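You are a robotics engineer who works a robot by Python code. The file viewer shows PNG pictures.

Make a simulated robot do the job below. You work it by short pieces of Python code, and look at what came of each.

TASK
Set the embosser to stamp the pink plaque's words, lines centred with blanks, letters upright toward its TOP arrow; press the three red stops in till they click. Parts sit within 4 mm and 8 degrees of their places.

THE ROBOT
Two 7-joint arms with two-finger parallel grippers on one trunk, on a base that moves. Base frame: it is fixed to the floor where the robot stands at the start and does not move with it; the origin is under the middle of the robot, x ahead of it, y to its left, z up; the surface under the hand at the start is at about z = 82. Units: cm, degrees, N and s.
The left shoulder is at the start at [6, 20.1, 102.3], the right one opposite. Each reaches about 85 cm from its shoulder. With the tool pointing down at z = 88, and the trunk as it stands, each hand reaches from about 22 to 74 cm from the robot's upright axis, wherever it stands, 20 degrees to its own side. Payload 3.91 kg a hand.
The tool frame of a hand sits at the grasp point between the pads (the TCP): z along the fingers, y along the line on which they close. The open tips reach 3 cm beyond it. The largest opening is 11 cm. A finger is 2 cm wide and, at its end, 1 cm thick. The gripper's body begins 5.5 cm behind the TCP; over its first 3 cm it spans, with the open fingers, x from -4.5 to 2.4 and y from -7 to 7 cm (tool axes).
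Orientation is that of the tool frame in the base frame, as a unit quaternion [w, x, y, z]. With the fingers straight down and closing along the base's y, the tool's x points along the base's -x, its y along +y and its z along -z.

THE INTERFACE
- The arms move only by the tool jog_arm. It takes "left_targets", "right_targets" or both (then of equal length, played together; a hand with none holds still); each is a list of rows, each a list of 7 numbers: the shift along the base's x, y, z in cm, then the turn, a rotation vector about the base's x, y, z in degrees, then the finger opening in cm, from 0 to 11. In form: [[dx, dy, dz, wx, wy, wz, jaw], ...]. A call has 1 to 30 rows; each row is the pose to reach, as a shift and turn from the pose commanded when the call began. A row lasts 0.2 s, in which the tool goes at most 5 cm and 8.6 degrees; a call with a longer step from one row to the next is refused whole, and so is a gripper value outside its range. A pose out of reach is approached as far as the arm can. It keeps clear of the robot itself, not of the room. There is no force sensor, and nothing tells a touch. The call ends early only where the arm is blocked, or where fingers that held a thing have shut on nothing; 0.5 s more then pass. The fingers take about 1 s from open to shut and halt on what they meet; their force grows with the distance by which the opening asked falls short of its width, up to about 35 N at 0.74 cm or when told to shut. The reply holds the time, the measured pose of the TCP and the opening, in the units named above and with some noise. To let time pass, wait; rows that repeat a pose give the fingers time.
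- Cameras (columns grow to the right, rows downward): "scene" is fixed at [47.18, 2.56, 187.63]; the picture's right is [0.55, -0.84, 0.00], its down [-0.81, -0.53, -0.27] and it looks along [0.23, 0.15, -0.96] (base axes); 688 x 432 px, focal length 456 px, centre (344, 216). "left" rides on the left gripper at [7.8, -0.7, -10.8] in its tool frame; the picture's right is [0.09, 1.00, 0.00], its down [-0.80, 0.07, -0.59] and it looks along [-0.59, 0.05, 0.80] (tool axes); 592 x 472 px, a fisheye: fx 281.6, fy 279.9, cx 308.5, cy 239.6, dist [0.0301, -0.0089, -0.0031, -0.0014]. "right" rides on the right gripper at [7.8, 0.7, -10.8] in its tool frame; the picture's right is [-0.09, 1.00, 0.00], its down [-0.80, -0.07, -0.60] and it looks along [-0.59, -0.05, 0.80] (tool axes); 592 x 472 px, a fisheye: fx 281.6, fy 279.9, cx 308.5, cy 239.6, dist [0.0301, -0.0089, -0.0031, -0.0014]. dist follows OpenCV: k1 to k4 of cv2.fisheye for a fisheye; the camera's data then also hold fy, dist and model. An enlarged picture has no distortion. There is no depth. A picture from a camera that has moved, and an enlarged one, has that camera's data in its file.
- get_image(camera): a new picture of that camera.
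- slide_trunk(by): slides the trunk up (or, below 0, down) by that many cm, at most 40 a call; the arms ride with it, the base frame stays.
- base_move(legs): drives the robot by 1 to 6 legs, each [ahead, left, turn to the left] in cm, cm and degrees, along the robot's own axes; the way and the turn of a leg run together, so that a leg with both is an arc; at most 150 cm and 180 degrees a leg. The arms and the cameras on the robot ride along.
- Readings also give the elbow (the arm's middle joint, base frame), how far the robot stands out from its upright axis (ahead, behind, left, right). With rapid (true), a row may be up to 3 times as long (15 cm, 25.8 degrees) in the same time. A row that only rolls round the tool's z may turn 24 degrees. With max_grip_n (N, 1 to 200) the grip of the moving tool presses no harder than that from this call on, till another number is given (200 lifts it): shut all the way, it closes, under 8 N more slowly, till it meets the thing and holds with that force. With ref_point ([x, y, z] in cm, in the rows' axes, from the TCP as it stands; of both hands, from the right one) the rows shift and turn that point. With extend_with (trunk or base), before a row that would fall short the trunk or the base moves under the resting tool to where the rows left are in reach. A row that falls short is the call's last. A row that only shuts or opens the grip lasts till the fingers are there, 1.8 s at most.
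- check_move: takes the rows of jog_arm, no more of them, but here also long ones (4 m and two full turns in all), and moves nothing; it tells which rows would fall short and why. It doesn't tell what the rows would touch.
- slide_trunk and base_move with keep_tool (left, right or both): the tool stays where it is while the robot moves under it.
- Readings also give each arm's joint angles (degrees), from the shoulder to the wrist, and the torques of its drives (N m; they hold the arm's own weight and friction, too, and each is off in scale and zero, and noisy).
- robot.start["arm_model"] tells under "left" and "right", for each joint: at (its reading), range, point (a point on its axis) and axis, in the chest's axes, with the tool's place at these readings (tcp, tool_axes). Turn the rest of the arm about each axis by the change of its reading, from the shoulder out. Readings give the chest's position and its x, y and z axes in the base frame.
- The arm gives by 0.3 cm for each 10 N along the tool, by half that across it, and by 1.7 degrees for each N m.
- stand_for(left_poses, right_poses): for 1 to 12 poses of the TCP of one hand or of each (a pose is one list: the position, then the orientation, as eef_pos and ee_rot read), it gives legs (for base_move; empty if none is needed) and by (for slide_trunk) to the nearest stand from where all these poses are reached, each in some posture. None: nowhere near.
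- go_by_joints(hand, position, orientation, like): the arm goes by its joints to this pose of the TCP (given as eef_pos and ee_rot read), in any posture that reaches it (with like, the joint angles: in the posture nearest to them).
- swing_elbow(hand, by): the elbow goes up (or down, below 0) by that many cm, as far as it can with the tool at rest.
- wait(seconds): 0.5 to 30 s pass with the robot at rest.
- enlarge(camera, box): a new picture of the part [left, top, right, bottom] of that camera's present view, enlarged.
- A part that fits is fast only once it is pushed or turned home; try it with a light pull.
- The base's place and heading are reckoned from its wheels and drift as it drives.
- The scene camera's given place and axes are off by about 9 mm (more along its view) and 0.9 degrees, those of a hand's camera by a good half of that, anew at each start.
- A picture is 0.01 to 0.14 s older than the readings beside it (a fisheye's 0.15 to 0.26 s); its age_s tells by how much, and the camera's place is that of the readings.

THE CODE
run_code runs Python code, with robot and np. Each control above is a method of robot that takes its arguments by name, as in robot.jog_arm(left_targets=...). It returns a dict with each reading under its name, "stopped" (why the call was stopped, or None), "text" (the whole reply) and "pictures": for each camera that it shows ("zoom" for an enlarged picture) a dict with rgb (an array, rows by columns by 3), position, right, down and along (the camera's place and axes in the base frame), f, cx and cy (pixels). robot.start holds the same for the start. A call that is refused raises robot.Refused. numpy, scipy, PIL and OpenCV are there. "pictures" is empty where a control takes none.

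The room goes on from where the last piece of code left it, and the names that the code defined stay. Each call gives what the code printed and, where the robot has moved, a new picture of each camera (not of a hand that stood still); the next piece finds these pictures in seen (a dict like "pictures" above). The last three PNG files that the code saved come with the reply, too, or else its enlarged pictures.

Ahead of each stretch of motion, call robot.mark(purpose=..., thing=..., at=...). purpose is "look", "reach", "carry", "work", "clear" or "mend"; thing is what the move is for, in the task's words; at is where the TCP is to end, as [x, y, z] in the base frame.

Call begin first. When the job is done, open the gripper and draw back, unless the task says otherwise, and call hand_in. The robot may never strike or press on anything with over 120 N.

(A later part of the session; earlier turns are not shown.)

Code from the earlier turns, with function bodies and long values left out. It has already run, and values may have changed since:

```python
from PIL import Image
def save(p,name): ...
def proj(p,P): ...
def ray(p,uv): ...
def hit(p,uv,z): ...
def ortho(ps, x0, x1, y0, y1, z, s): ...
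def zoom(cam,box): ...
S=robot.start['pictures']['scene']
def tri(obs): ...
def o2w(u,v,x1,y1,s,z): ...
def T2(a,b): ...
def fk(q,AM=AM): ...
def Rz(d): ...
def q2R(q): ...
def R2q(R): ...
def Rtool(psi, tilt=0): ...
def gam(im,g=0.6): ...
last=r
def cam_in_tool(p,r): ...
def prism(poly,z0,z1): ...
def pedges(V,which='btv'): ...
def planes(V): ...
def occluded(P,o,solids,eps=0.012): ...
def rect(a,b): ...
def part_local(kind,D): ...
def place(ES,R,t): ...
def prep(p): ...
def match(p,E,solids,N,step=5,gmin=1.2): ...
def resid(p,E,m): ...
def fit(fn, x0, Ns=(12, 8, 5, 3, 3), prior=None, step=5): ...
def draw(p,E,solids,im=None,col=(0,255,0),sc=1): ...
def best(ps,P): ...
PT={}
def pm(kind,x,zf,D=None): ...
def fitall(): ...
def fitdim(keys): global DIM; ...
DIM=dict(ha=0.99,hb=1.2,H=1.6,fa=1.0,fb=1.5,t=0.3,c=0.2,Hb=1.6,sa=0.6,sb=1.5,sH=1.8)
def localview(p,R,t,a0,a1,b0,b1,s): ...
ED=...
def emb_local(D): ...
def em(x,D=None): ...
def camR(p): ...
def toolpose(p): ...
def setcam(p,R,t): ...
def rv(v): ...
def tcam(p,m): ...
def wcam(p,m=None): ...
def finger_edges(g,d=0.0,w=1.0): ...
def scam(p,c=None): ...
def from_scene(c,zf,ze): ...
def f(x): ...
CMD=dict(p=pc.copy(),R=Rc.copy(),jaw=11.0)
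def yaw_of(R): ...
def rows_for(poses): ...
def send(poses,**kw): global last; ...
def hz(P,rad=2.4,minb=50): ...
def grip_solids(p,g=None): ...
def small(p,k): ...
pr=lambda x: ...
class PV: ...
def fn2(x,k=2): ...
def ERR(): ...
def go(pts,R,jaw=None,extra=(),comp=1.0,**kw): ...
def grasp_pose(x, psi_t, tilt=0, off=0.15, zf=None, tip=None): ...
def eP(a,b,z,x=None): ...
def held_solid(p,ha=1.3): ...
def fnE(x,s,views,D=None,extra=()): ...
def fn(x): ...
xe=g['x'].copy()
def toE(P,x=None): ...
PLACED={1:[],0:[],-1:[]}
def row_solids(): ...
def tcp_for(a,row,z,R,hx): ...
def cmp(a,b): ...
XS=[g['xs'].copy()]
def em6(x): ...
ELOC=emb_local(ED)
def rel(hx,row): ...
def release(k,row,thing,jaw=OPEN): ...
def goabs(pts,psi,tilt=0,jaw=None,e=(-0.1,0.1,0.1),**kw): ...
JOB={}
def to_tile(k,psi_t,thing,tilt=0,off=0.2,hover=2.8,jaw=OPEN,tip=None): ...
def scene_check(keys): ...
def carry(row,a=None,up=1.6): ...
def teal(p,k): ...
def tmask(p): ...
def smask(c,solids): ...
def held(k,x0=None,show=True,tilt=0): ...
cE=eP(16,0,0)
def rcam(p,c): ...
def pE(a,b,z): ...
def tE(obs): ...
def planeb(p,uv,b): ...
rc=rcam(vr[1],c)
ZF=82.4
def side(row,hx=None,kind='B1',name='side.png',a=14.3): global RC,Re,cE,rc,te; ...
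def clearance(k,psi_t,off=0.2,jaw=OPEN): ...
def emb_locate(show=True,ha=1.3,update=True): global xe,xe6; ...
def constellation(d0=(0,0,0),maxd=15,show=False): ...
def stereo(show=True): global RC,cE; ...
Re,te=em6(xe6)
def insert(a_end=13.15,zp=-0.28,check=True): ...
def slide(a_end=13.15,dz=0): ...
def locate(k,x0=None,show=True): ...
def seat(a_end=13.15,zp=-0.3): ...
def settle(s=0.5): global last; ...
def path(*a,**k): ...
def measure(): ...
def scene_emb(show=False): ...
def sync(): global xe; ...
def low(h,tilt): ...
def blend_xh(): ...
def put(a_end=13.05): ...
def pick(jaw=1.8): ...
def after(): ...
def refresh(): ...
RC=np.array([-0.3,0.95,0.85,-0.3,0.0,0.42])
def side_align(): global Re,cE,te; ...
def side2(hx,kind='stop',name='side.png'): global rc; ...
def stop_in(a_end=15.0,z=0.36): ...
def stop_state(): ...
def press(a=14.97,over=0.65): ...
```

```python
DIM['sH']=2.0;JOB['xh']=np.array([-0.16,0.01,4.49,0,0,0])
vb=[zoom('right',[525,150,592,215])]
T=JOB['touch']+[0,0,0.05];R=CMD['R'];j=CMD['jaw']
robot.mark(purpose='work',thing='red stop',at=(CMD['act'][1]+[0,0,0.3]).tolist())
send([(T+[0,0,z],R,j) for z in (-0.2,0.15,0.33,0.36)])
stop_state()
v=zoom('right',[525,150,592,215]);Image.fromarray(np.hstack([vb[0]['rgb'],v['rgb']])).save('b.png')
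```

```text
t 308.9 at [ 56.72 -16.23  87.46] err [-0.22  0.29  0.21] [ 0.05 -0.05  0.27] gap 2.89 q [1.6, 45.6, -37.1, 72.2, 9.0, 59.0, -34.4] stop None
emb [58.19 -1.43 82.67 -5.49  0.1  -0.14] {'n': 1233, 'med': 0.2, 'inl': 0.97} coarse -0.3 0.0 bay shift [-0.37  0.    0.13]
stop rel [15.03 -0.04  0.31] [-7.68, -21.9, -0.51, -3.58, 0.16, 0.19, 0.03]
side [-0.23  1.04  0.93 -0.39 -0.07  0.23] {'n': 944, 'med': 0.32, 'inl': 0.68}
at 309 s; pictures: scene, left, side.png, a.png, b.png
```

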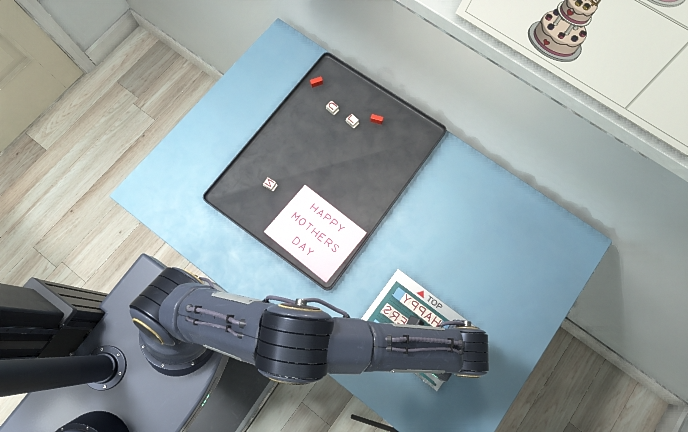

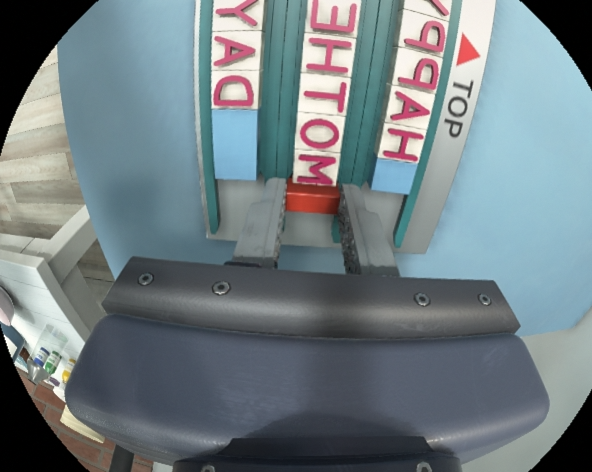

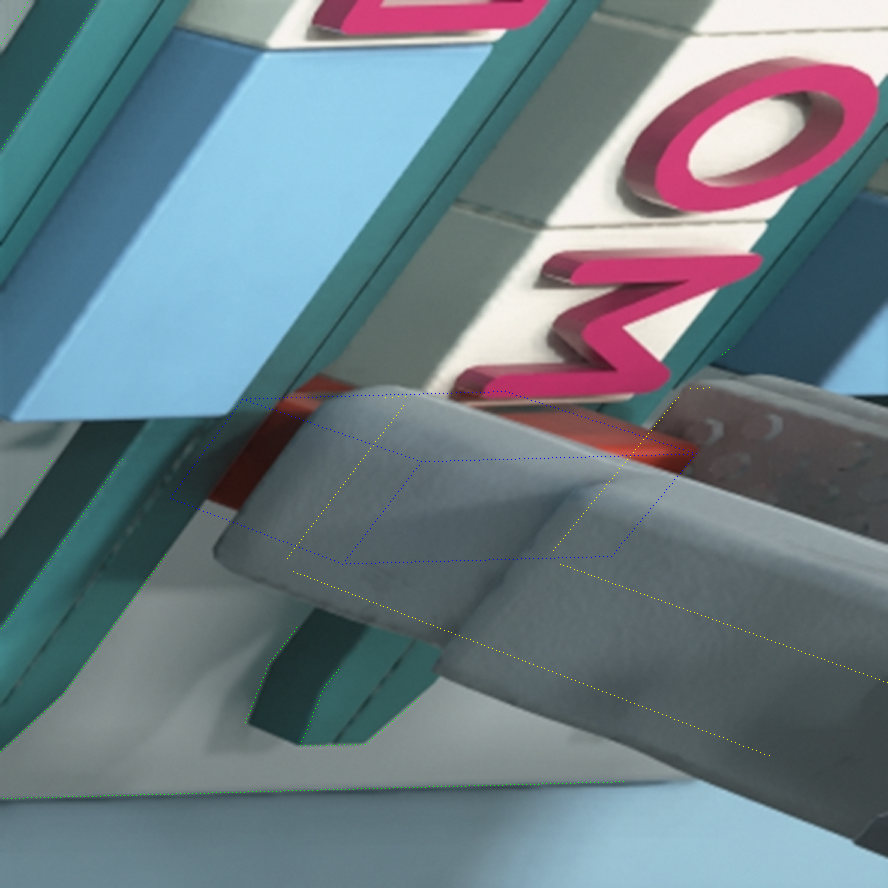

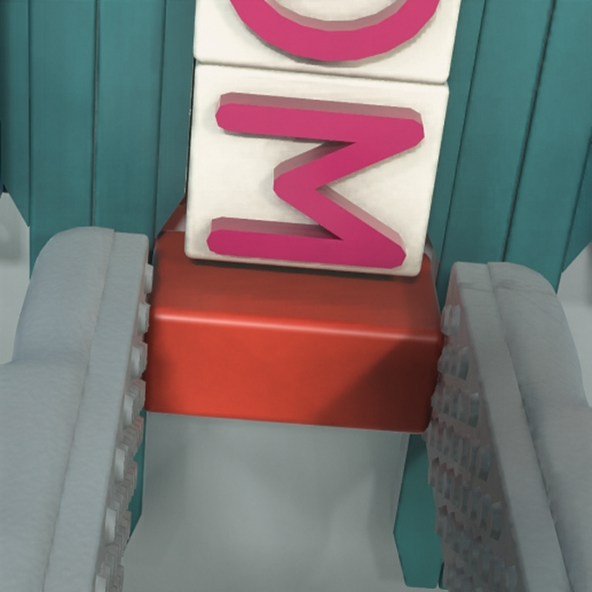

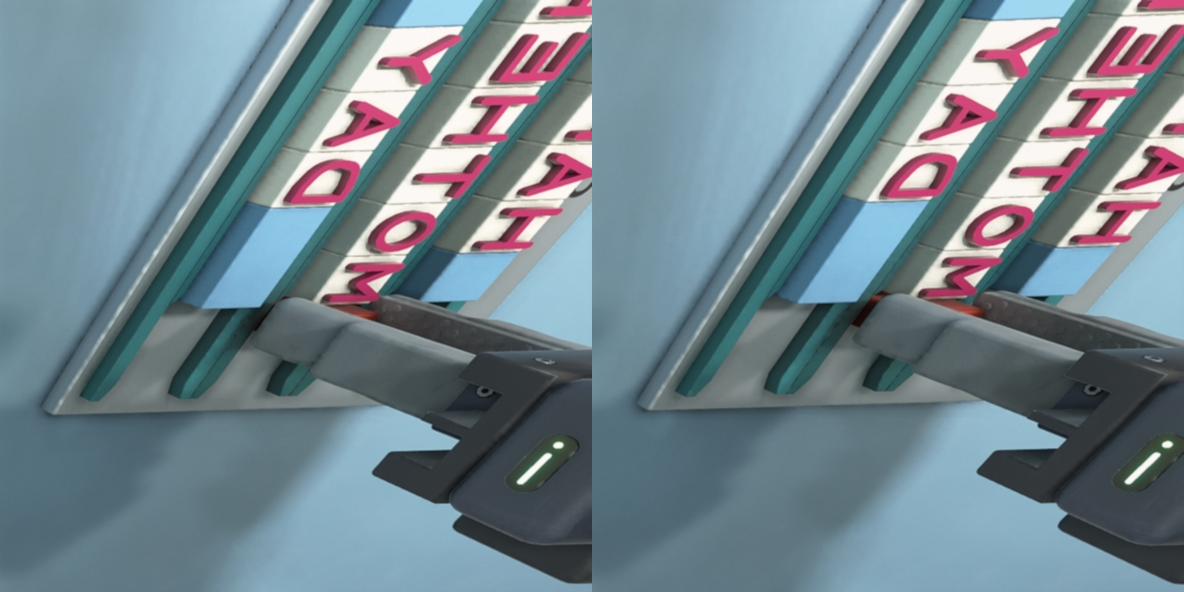

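```python
Re0=Rz(xe[3]-90);d=Re0@[0.1,0.03,1.25]
robot.mark(purpose='mend',thing='red stop',at=(CMD['act'][1]+d).tolist())
send(path([CMD['p']+d],CMD['R'],vmax=0.6,acc=0.4))
stop_state();scene_emb();xh,q=held('s3',JOB['xh'])
```

```text
t 310.4 at [ 56.65 -16.46  88.72] err [-0.31  0.16  0.22] [0.19 0.09 0.29] gap 2.89 q [1.1, 44.8, -37.3, 71.3, 8.6, 60.9, -34.0] stop None
emb [58.22 -1.47 82.63 -5.42  0.15  0.02] {'n': 1408, 'med': 0.31, 'inl': 0.94} coarse 0.05 0.05 bay shift [ 0.04  0.06 -0.04]
stop rel [15.22 -0.15  1.61] [-6.78, -21.58, -0.72, -3.4, -0.01, -0.02, -0.03]
side [-0.2   0.99  0.91 -0.25 -0.12  0.3 ] {'n': 954, 'med': 0.32, 'inl': 0.67}
scene emb [57.94 -2.14 -5.49] {'n': 967, 'med': 0.14, 'inl': 0.88} moved since start [-0.23  1.34 -0.14]
held s3 [-0.39  0.11  5.07 -1.05  1.02 -0.62] {'n': 203, 'med': 0.09, 'inl': 0.99}
at 310 s; pictures: scene, left, side.png, a.png, held.png
```

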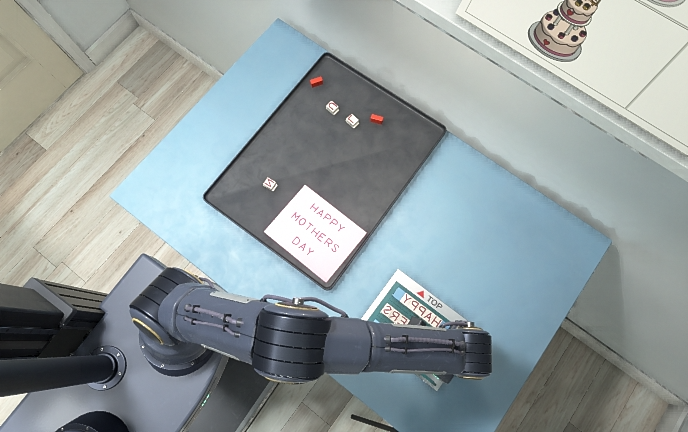

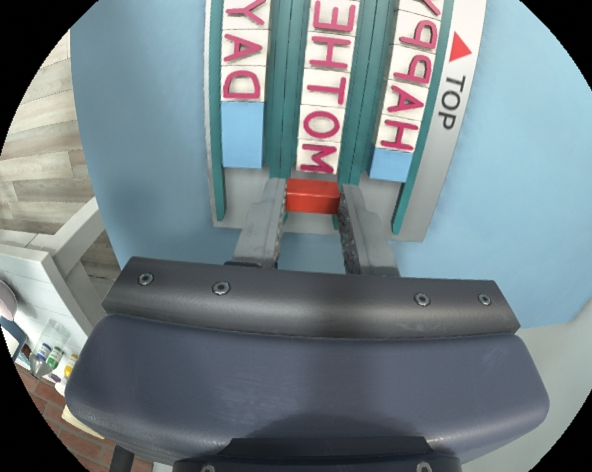

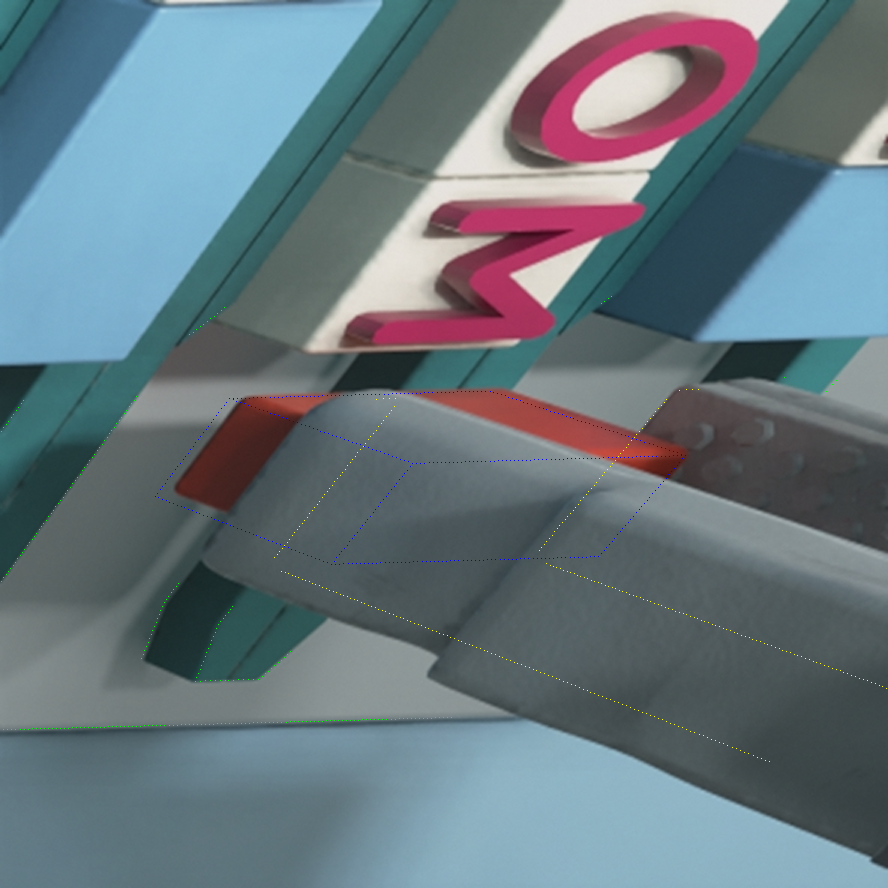

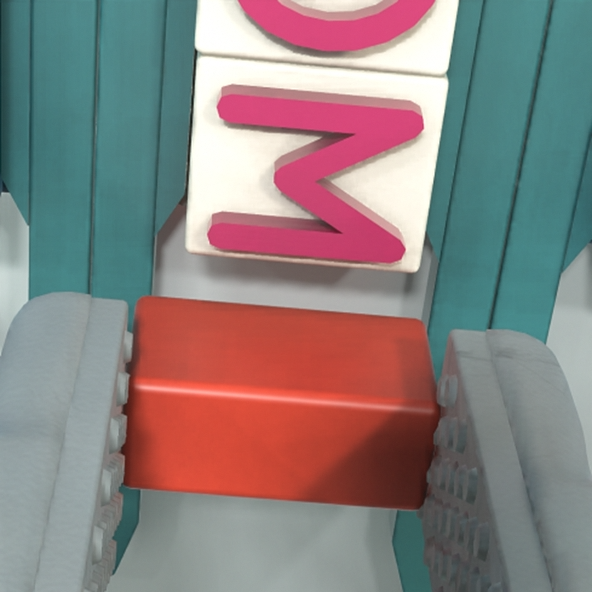

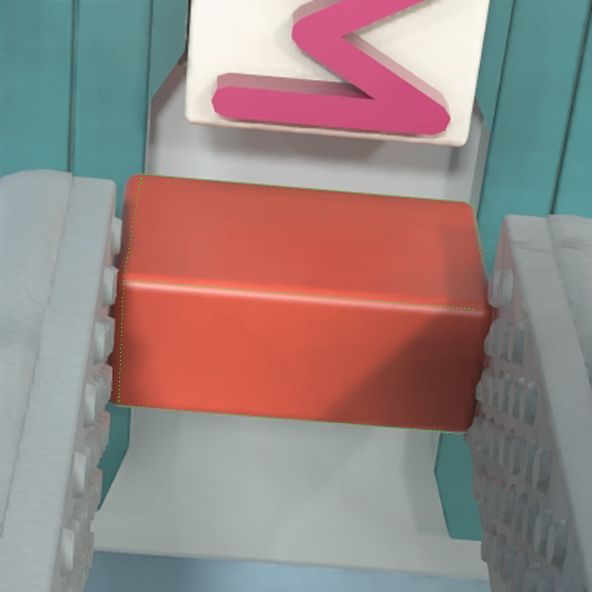

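```python
JOB['xh']=np.array([-0.09,0.01,4.49,0,0,0])
def stop_to(a=15.03,z=0.88,yaw=True):
    d=rel(JOB['xh'][:3],JOB['row']);Re0=Rz(xe[3]-90);Ra,pa=CMD['act']
    dyaw=(xe[3]+JOB['dpe']-yaw_of(Ra)+180)%360-180;print('dyaw',round(dyaw,2))
    v=Re0@(np.array([a,0,z])-d);R=Rz(dyaw*0.7*yaw)@CMD['R'];j=CMD['jaw'];p0=CMD['p']
    send([(p0+v*[0.8,0.8,0.5],R,j),(p0+v*[1,1,0.92],R,j),(p0+v,R,j)]);stop_state()
robot.mark(purpose='mend',thing='red stop',at=tcp_for(15.0,0,0,CMD['R'],JOB['xh'][:3]).tolist())
stop_to()
```

```text
dyaw 0.12
t 311.2 at [ 56.8  -16.43  88.02] err [-0.32  0.09  0.24] [0.11 0.05 0.2 ] gap 2.89 q [1.7, 45.3, -37.0, 71.6, 8.8, 60.0, -34.4] stop None
emb [58.19 -1.55 82.71 -5.48  0.11 -0.18] {'n': 1398, 'med': 0.23, 'inl': 0.96} coarse 0.1 -0.05 bay shift [ 0.08 -0.04  0.08]
stop rel [15.02  0.04  0.83] [-6.4, -21.59, -0.72, -3.83, 0.01, -0.04, 0.0]
side [-0.24  0.91  0.99 -0.44 -0.08  0.24] {'n': 947, 'med': 0.31, 'inl': 0.67}
at 311 s; pictures: scene, left, side.png, a.png
```

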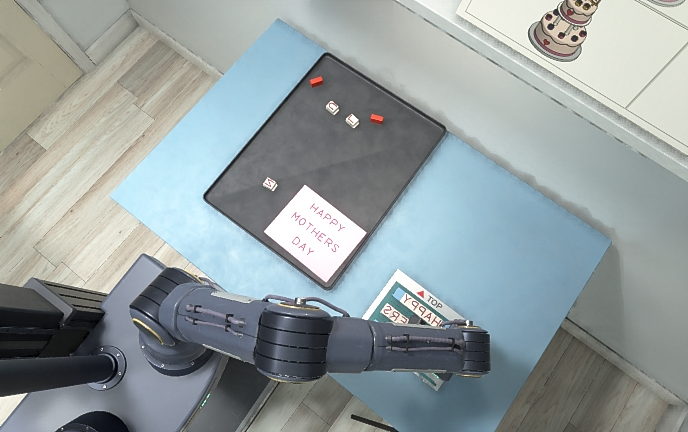

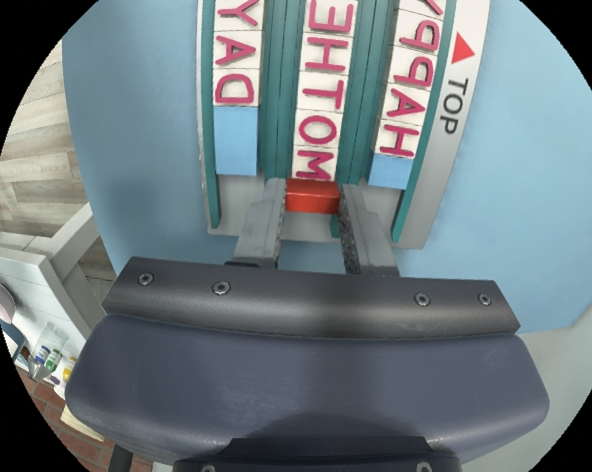

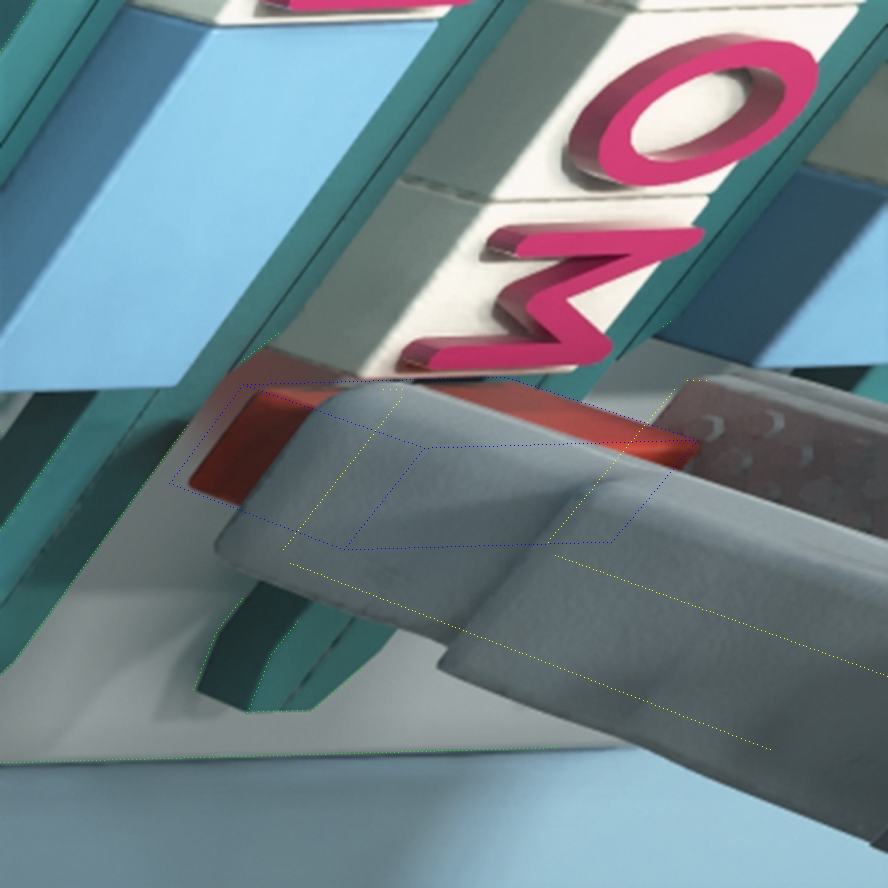

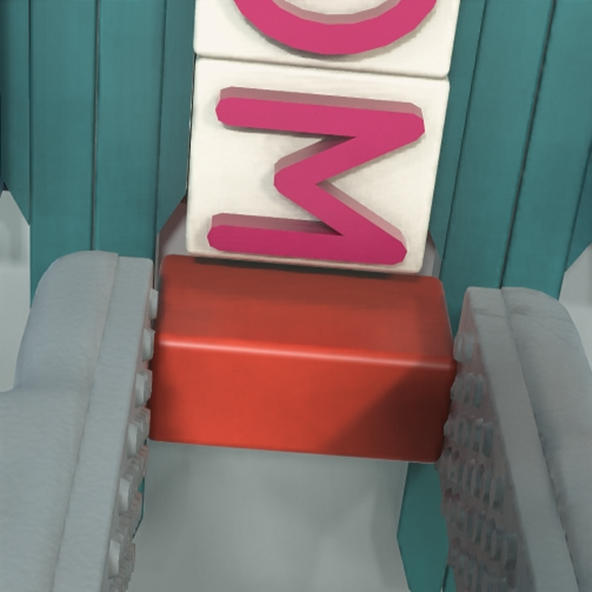

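```python
def stop_down(db=None,z=-0.05):
    e=JOB['end'];Re0=Rz(xe[3]-90);p0=CMD['p'].copy();R=CMD['R'];j=CMD['jaw'];db=-e[1] if db is None else db
    JOB['touch']=p0+Re0@[0,db,-e[2]];v=e[2]-z
    robot.mark(purpose='work',thing='red stop',at=(CMD['act'][1]+Re0@[0,db,-e[2]]).tolist())
    send([(p0+Re0@[0,db,-v*f],R,j) for f in (0.1,0.4,0.7,0.95,1)]);stop_state()
stop_down(-0.055)
```

```text
t 312.3 at [ 56.88 -16.54  87.32] err [-0.19 -0.03  0.42] [-0.05  0.22  0.22] gap 2.89 q [2.4, 46.0, -36.6, 71.6, 9.2, 59.2, -34.7] stop None
emb [58.21 -1.64 82.71 -5.34  0.41 -0.34] {'n': 1408, 'med': 0.35, 'inl': 0.94} coarse 0.1 0.1 bay shift [ 0.09  0.07 -0.  ]
stop rel [15.05  0.05  0.13] [-5.42, -20.95, -1.62, -2.88, -0.45, -0.1, -0.04]
side [-0.18  1.02  0.79 -0.54 -0.35  0.48] {'n': 939, 'med': 0.32, 'inl': 0.71}
at 312 s; pictures: scene, left, side.png, a.png
```

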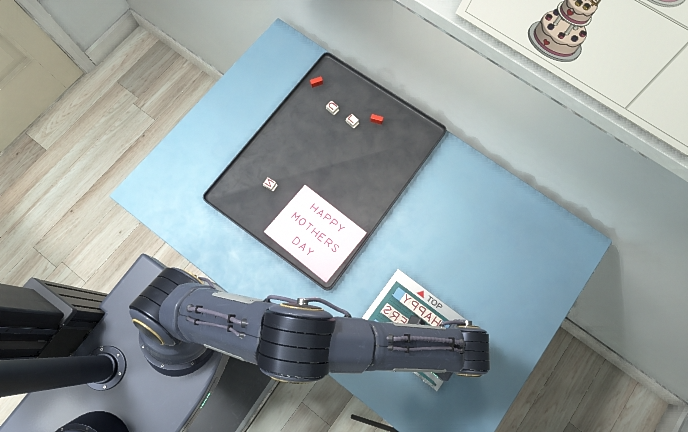

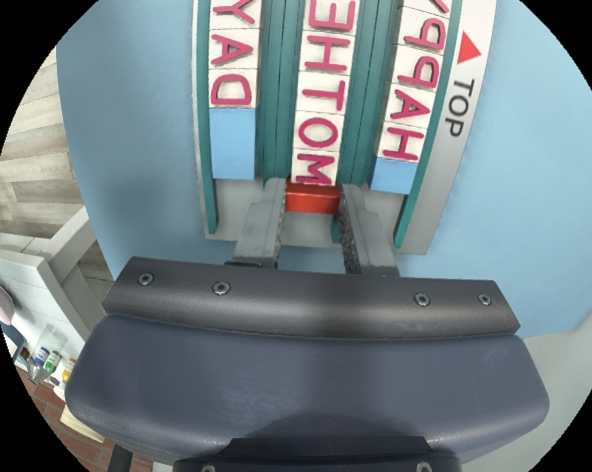

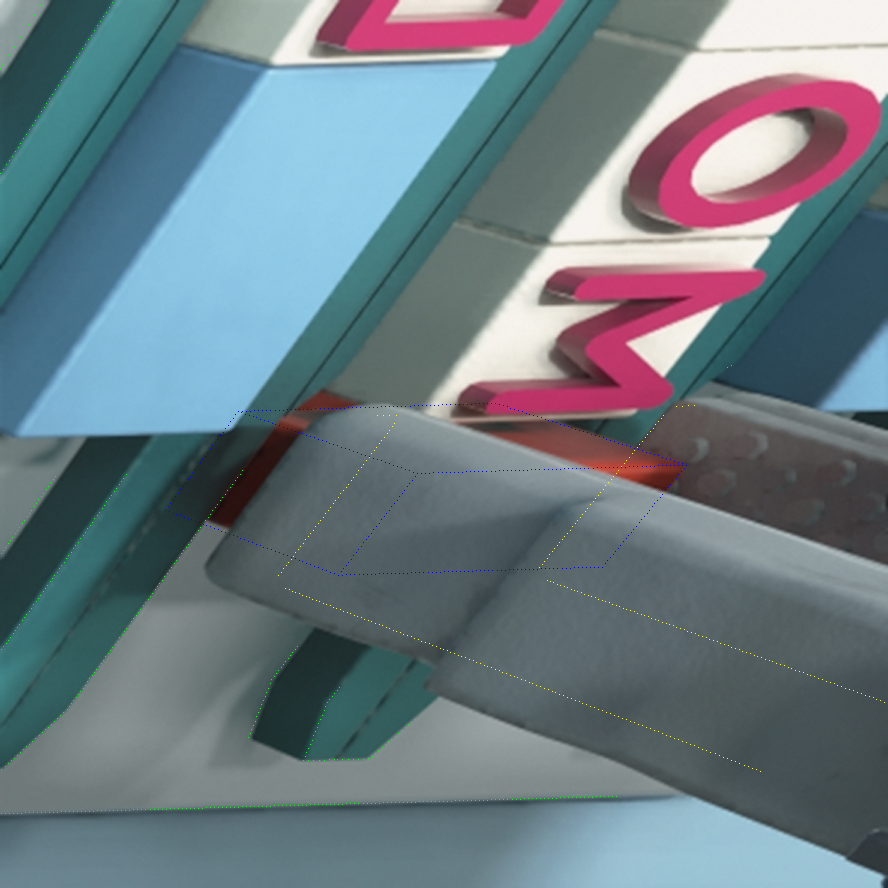

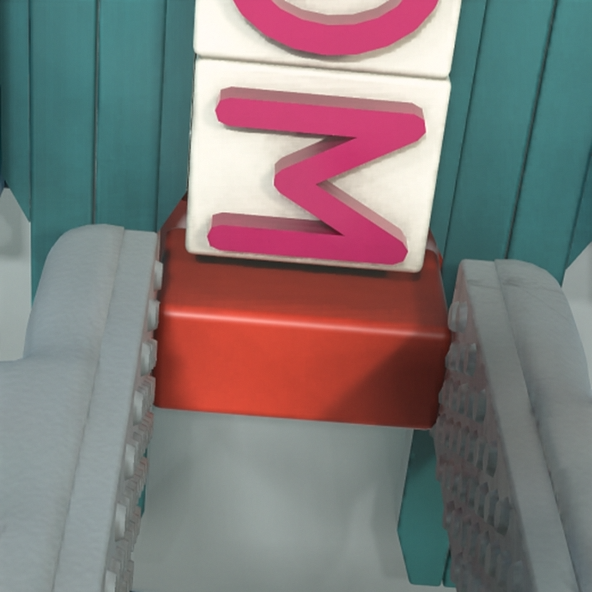

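```python
stop_state()
pic=robot.get_image(camera='scene')['pictures']['scene']
Image.fromarray(pic['rgb']).save('scene.png')
```

```text
emb [58.24 -1.65 82.7  -5.41  0.15 -0.28] {'n': 1264, 'med': 0.2, 'inl': 0.97} coarse -0.0 0.0 bay shift [ 0.    0.01 -0.01]
stop rel [15.05  0.04  0.13] [-5.42, -20.95, -1.62, -2.88, -0.45, -0.1, -0.04]
side [-0.16  1.02  0.78 -0.46 -0.11  0.41] {'n': 938, 'med': 0.32, 'inl': 0.71}
at 312 s; pictures: side.png, a.png, scene.png
```

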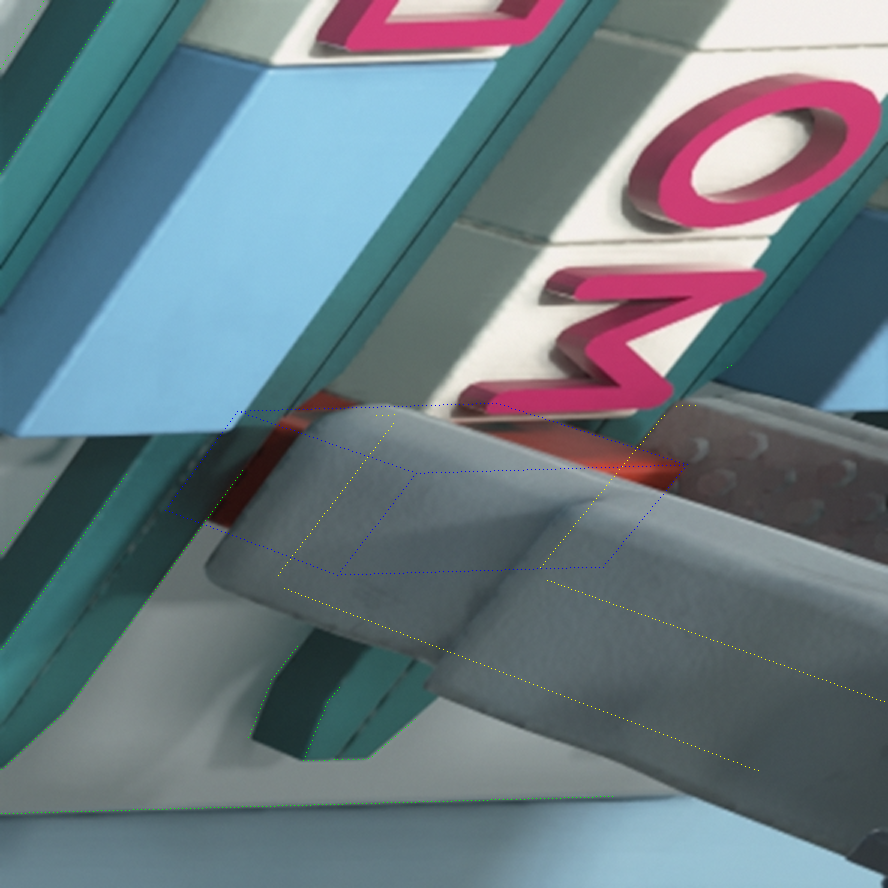

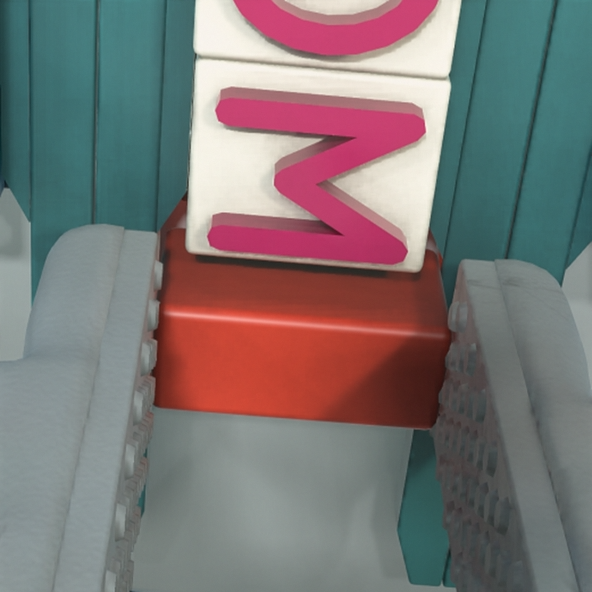

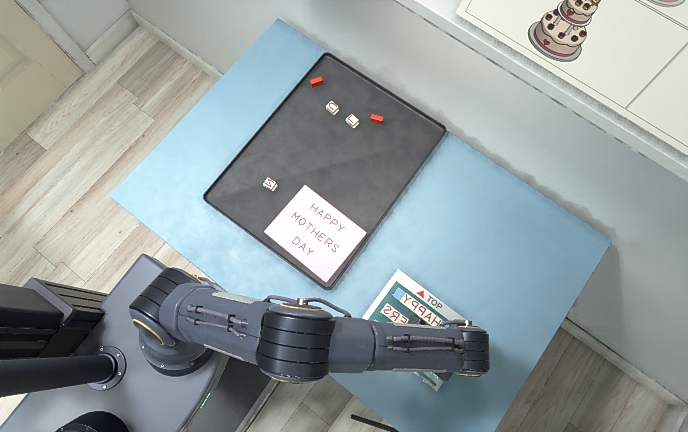

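```python
T=JOB['touch'].copy();R=CMD['R'];j=CMD['jaw']
robot.mark(purpose='work',thing='red stop',at=(CMD['act'][1]-[0,0,0.13]).tolist())
send([(T-[0,0,0.9*f],R,j) for f in (0.3,0.6,0.85,1)]);stop_state()
```

```text
t 313.3 at [ 56.87 -16.41  87.14] err [-0.2   0.1   1.08] [-0.12  0.06  0.31] gap 2.89 q [2.5, 46.2, -36.5, 71.6, 9.2, 58.8, -34.5] stop None
emb [58.26 -1.56 82.66 -5.33  0.1  -0.2 ] {'n': 1258, 'med': 0.26, 'inl': 0.97} coarse -0.05 0.05 bay shift [-0.09  0.03 -0.04]
stop rel [15.02  0.   -0.01] [-2.13, -10.83, -0.38, -0.88, -0.16, -0.62, -0.13]
side [-0.43  0.91  0.73 -0.58  0.07  0.31] {'n': 1010, 'med': 0.36, 'inl': 0.68}
at 313 s; pictures: scene, side.png, a.png
```

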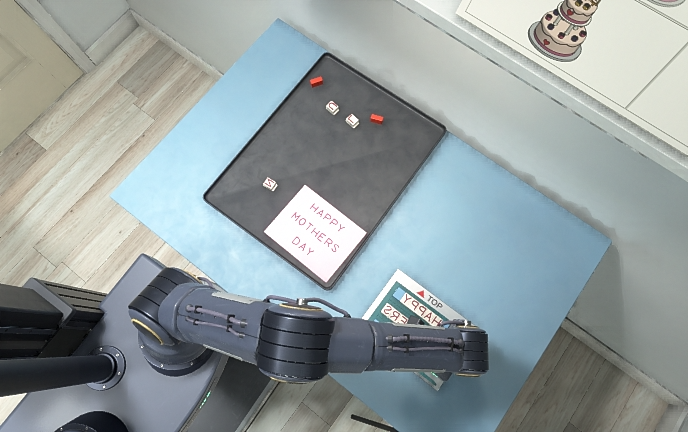

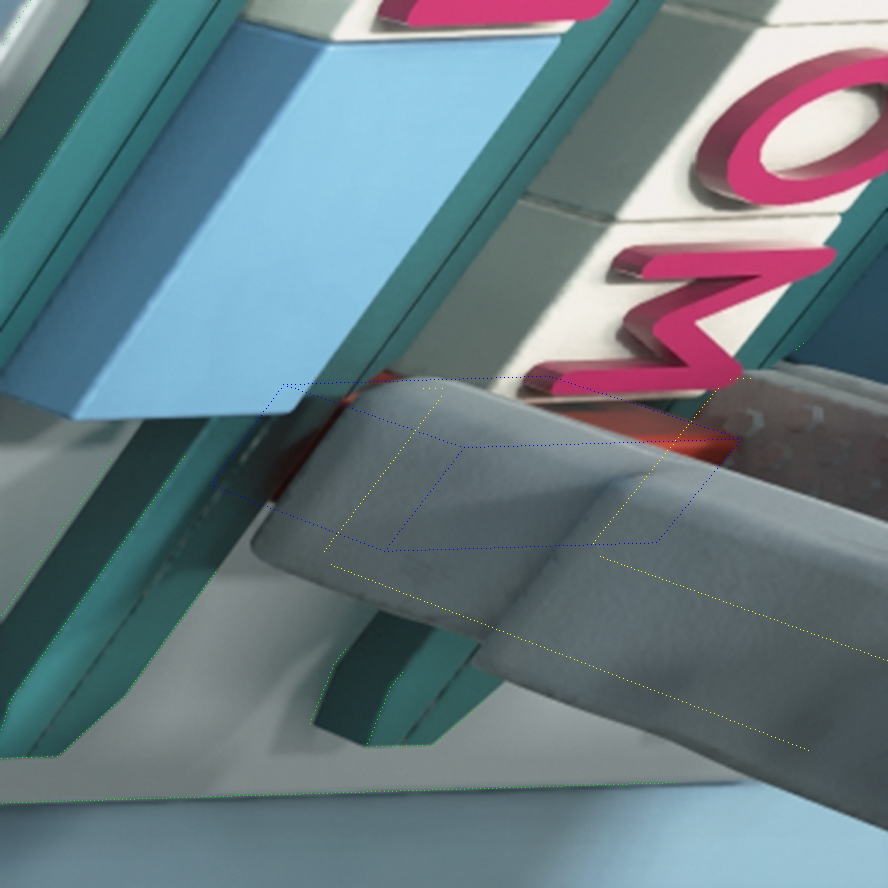

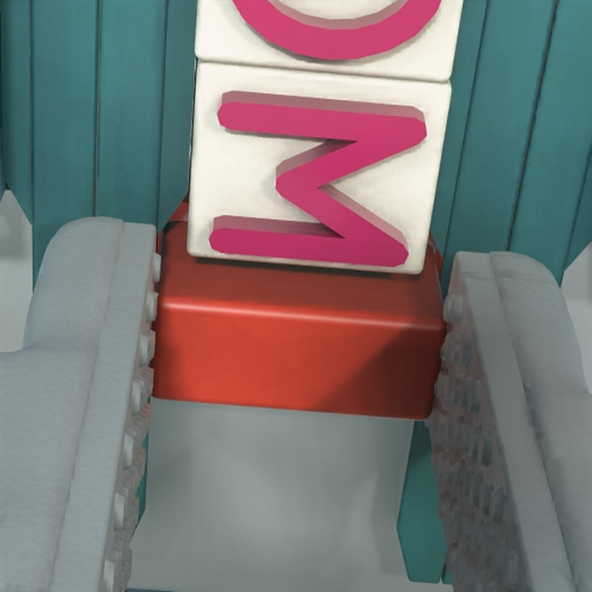

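```python
robot.mark(purpose='work',thing='red stop',at=(CMD['act'][1]+[0,0,0.3]).tolist())
send([(T+[0,0,v],R,j) for v in (-0.6,-0.1,0.25,0.4)]);stop_state()
```

```text
t 314.3 at [ 56.85 -16.5   87.04] err [-0.22  0.01 -0.31] [-0.02  0.17  0.4 ] gap 2.89 q [2.3, 45.8, -36.5, 72.0, 8.9, 58.8, -34.3] stop None
emb [58.21 -1.64 82.57 -5.26  0.1  -0.17] {'n': 1288, 'med': 0.23, 'inl': 0.98} coarse -0.0 -0.05 bay shift [ 0.08 -0.02 -0.09]
stop rel [15.02 -0.   -0.01] [-8.59, -27.58, -1.32, -5.07, -0.24, 0.02, -0.12]
side [-0.44  1.06  0.68 -0.43  0.04  0.36] {'n': 952, 'med': 0.32, 'inl': 0.68}
at 314 s; pictures: scene, side.png, a.png
```

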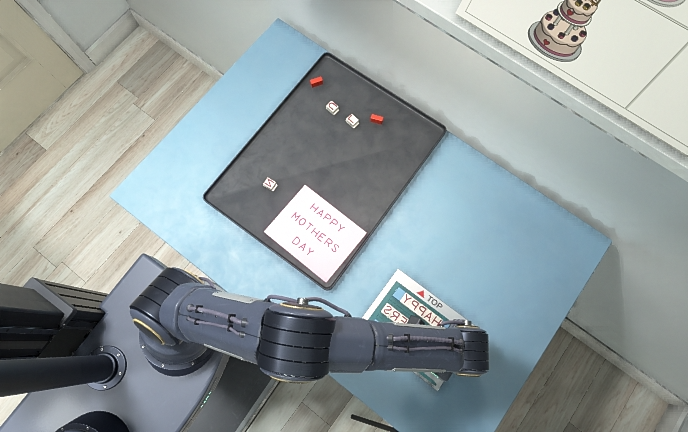

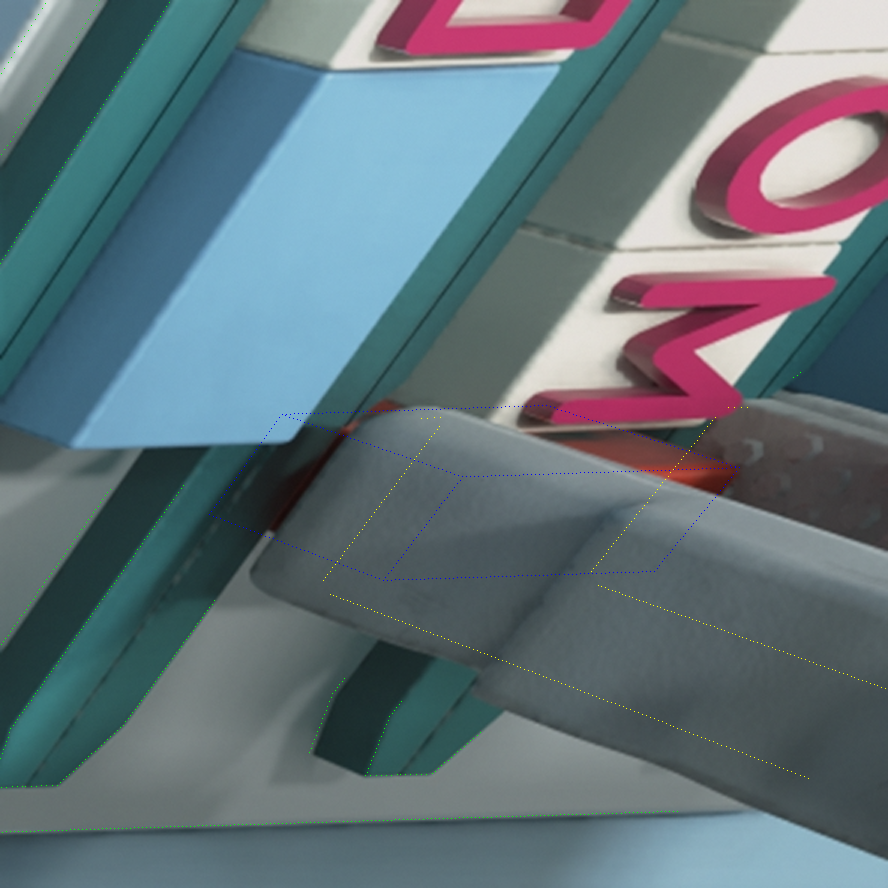

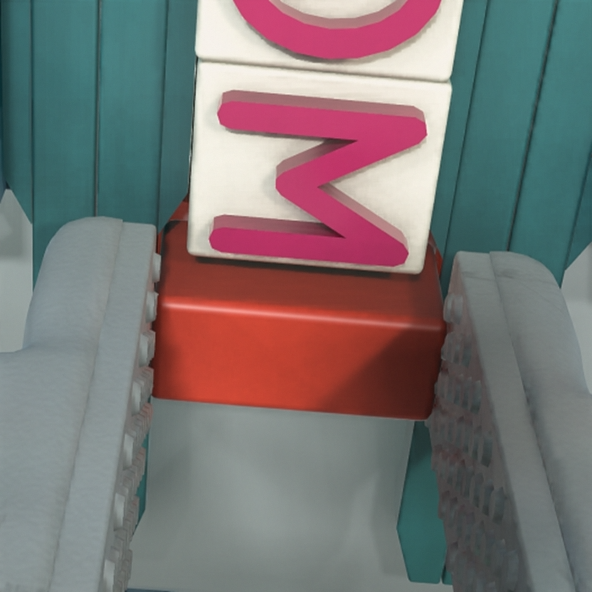

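```python
DIM['sH']=1.8
scene_check(['s2','s1','L','U'] if 'L' in PT else ['s2','s1'])
print({k:np.round(v['x'],2) for k,v in PT.items() if k in('s1','s2','L','U','N')})
uv=proj(scam(S),[*PT['s2']['x'][:2],83.2]);p=zoom('scene',[uv[0]-70,uv[1]-45,uv[0]+40,uv[1]+24]);Image.fromarray(p['rgb']).save('z.png')
x=PT['s2']['x'];Rs=Rz(x[2]-90)[:2,:2];xl=PT['L']['x'];Rl=Rz(xl[2]-90)[:2,:2]
for ha,hb in ((0.99,1.2),(1.0,1.5)):
    print([ (Rs.T@(xl[:2]+Rl@[sa*ha,sb*hb]-x[:2])).round(2) for sa in(-1,1) for sb in (-1,1)])
```

```text
scene s2 [-0.    0.01  0.08] {'n': 68, 'med': 0.57, 'inl': 0.99}
scene s1 [-0.    0.01 -0.07] {'n': 68, 'med': 0.25, 'inl': 0.94}
scene L [-0.    0.01 -0.  ] {'n': 87, 'med': 0.53, 'inl': 0.92}
scene U [-0.    0.01  0.09] {'n': 85, 'med': 0.46, 'inl': 0.99}
{'U': array([  94.01,   34.27, -101.42]), 'L': array([  93.58,   28.03, -102.71]), 'N': array([68.67, 36.06, 90.12]), 's1': array([ 98.03,  41.64, -37.34]), 's2': array([ 97.17,  23.01, 105.35])}
[array([-0.7 ,  6.39]), array([-1.83,  4.27]), array([-2.44,  7.32]), array([-3.57,  5.2 ])]
[array([-0.55,  6.65]), array([-1.96,  4.  ]), array([-2.31,  7.59]), array([-3.72,  4.94])]
at 314 s; pictures: z.png
```

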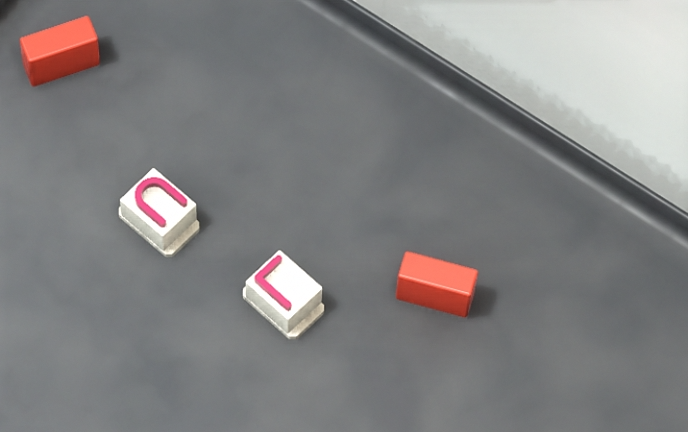

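```python
robot.mark(purpose='clear',thing='red stop',at=CMD['act'][1].tolist())
Tn=T+[0,0,-0.08]
send([(Tn,R,j),(Tn,R,3.6)]);PLACED[0].append('s3')
save(hz(eP(14.9,0,1),3),'a.png')
to_tile('s2',105,'red stop',tilt=0,off=0.0,hover=2.6,jaw=4.1,tip=1.0)
```

```text
t 315.2 at [ 56.89 -16.5   87.09] err [-0.17  0.01  0.22] [-0.14  0.08  0.17] gap 3.57 q [2.5, 45.9, -36.4, 71.9, 9.0, 58.7, -34.4] stop None
t 319.5 at [97.2  22.98 89.11] err [-0.07  0.08  0.21] [0.24 0.14 0.14] gap 4.21 q [69.1, 51.6, -51.0, 34.9, 40.7, 83.4, 11.9] stop None
s2 was [ 97.17  23.01 105.35] is [ 97.08  23.05 105.24  82.6 ] {'n': 185, 'med': 0.39, 'inl': 0.99}
at 319 s; pictures: scene, left, a.png, loc.png
```

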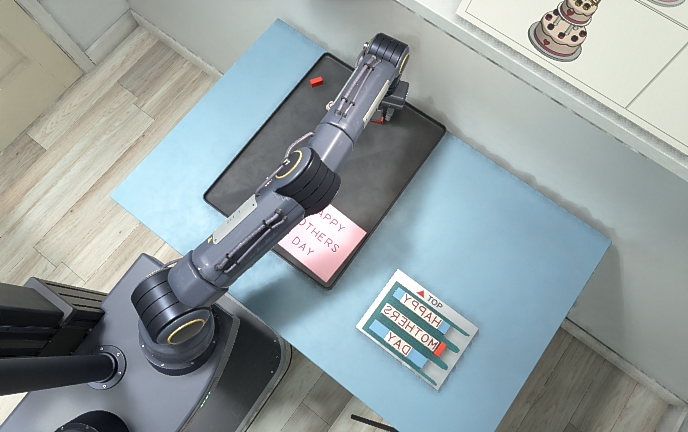

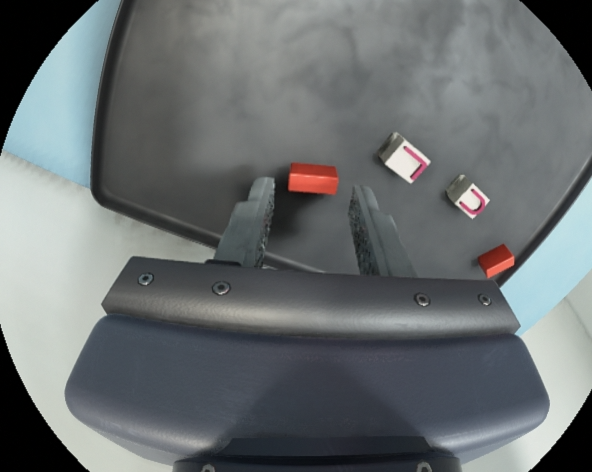

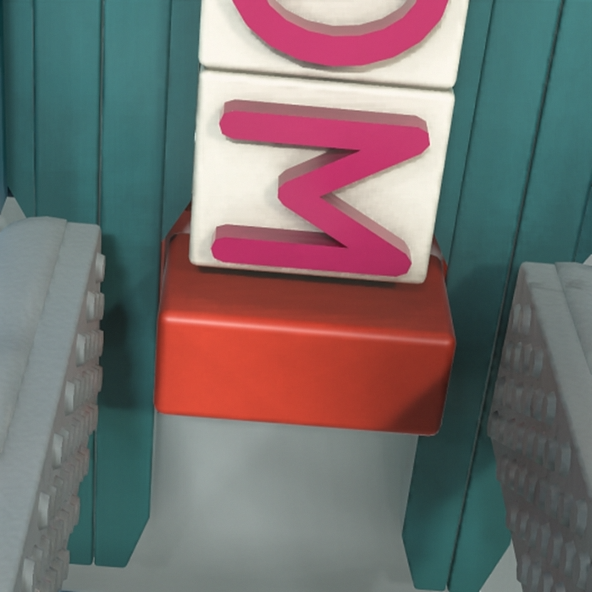

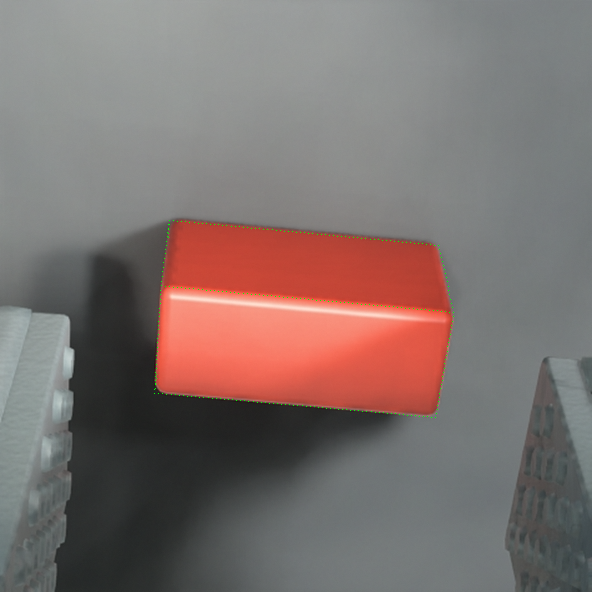

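```python
def pick_stop(jaw=2.0,ztcp=86.62):
    k=JOB['k'];x4=JOB['x4'];assert abs(x4[3]-ZF)<0.6 and JOB['q']['n']>150 and JOB['q']['inl']>0.72 and np.linalg.norm(x4[:2]-PT[k]['x'][:2])<0.7,'poor fit'
    R=Rtool(x4[2]+JOB['dpsi'],0)
    # slide the fitted place along the line of sight to the true floor
    c=np.array(CMD['pic']['position']);q=np.r_[x4[:2],x4[3]];P=q+(q-c)*(x4[3]-82.45)/(c[2]-q[2]);P[2]=ztcp
    robot.mark(purpose='reach',thing=JOB['thing'],at=P.tolist())
    r=send(go([P+[0,0,1.5],P-[0,0,0.1]],R,blend=0.6,acc=0.6))
    xh,q=held(k,np.r_[0,0,4.05,0,0,0],tilt=0)
    assert np.linalg.norm(xh[:2])<0.4 and q['inl']>0.75,'check before closing'
    r=send([(CMD['p'],CMD['R'],jaw)])
    assert abs(r['left_finger_gap']-2.9)<0.25,'bad grip'
    xh,q=held(k,np.r_[xh[:3]*[1,0,1],0,0,0],tilt=0);JOB['h0']=xh[:3];JOB['zgrip']=(CMD['act'][1][2],r['left_eef_pos'][2]);print(JOB['zgrip'])
pick_stop()
```

```text
t 320.8 at [97.1  23.07 86.46] err [-0.12  0.07  0.15] [0.13 0.11 0.43] gap 4.21 q [68.9, 52.9, -50.1, 37.6, 41.1, 79.6, 10.7] stop None
held s2 [ 0.13 -0.    3.82 -0.13  0.61  0.18] {'n': 168, 'med': 0.08, 'inl': 0.98}
t 321.6 at [97.05 23.17 86.42] err [-0.17  0.17  0.11] [0.19 0.11 0.02] gap 2.9 q [69.1, 53.0, -50.0, 37.2, 41.1, 79.8, 10.3] stop None
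held s2 [ 0.18 -0.05  3.77  0.15  0.48  0.45] {'n': 178, 'med': 0.09, 'inl': 0.95}
(np.float64(86.42109589967882), 86.42)
at 322 s; pictures: scene, left, held.png
```

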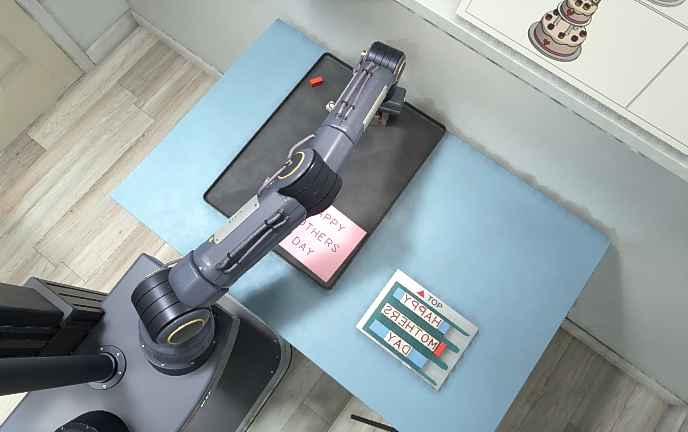

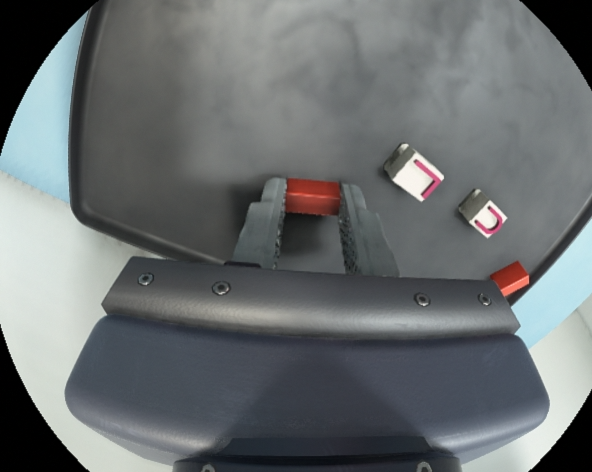

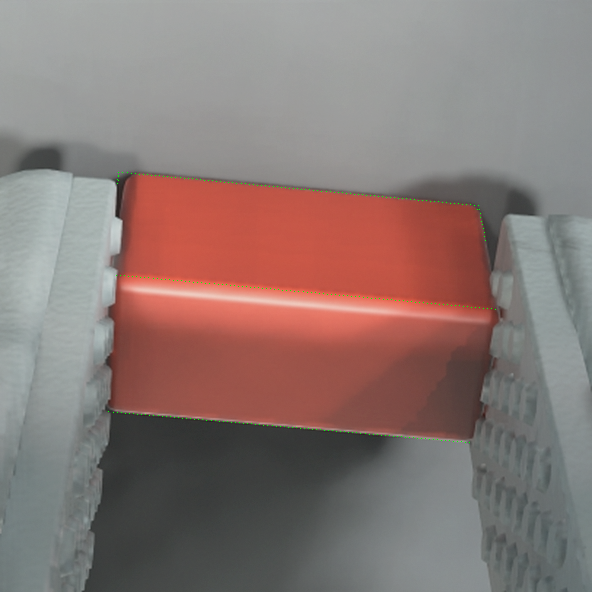

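```python
def carry_stop(row,a=15.12,up=1.5):
    psi=xe[3];R=Rtool(psi,0);h=JOB['h0']+[-0.13,0.043,0.37];JOB.update(row=row,a0=a,dpe=0.0,xh=np.r_[h,0,0,0])
    T=tcp_for(a,row,up,R,h)
    robot.mark(purpose='carry',thing=JOB['thing'],at=tcp_for(15.03,row,0,R,h).tolist())
    goabs([CMD['p']+[0,0,5.5],T+[0,0,3.5],T],psi,0,rot=(0.05,0.93),e=(-0.35,0.03,0.18))
    xh,q=held(JOB['k'],x0=np.r_[JOB['h0'],0,0,0],show=False)
    stop_state()
scene_emb(False);print(xe,xe6)
xe[2]=82.68
carry_stop(1)
```

```text
scene emb [57.98 -2.17 -5.25] {'n': 1510, 'med': 0.13, 'inl': 0.98} moved since start [-0.19  1.31  0.1 ]
[58.214 -1.639 82.567 -5.257] [58.214 -1.639 82.567 -5.257  0.103 -0.172]
t 325.6 at [ 61.47 -17.13  88.33] err [-0.14  0.05  0.19] [-0.12  0.    0.16] gap 2.9 q [7.3, 47.9, -38.4, 63.4, 11.9, 64.6, -39.2] stop None
held s2 [-0.02  0.03  4.24  0.24  3.33  0.51] {'n': 186, 'med': 0.04, 'inl': 0.99}
emb [58.19 -1.63 82.53 -5.3   0.36 -0.3 ] {'n': 879, 'med': 0.25, 'inl': 0.96} coarse -0.05 -0.1 bay shift [-0.01 -0.04 -0.15]
stop rel [15.11  0.26  1.63] [-7.55, -24.49, -1.22, -3.6, -0.07, -0.05, -0.01]
side [-0.5   1.11  0.66 -0.59 -0.17  0.29] {'n': 1058, 'med': 0.38, 'inl': 0.67}
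at 326 s; pictures: scene, left, side.png, a.png
```

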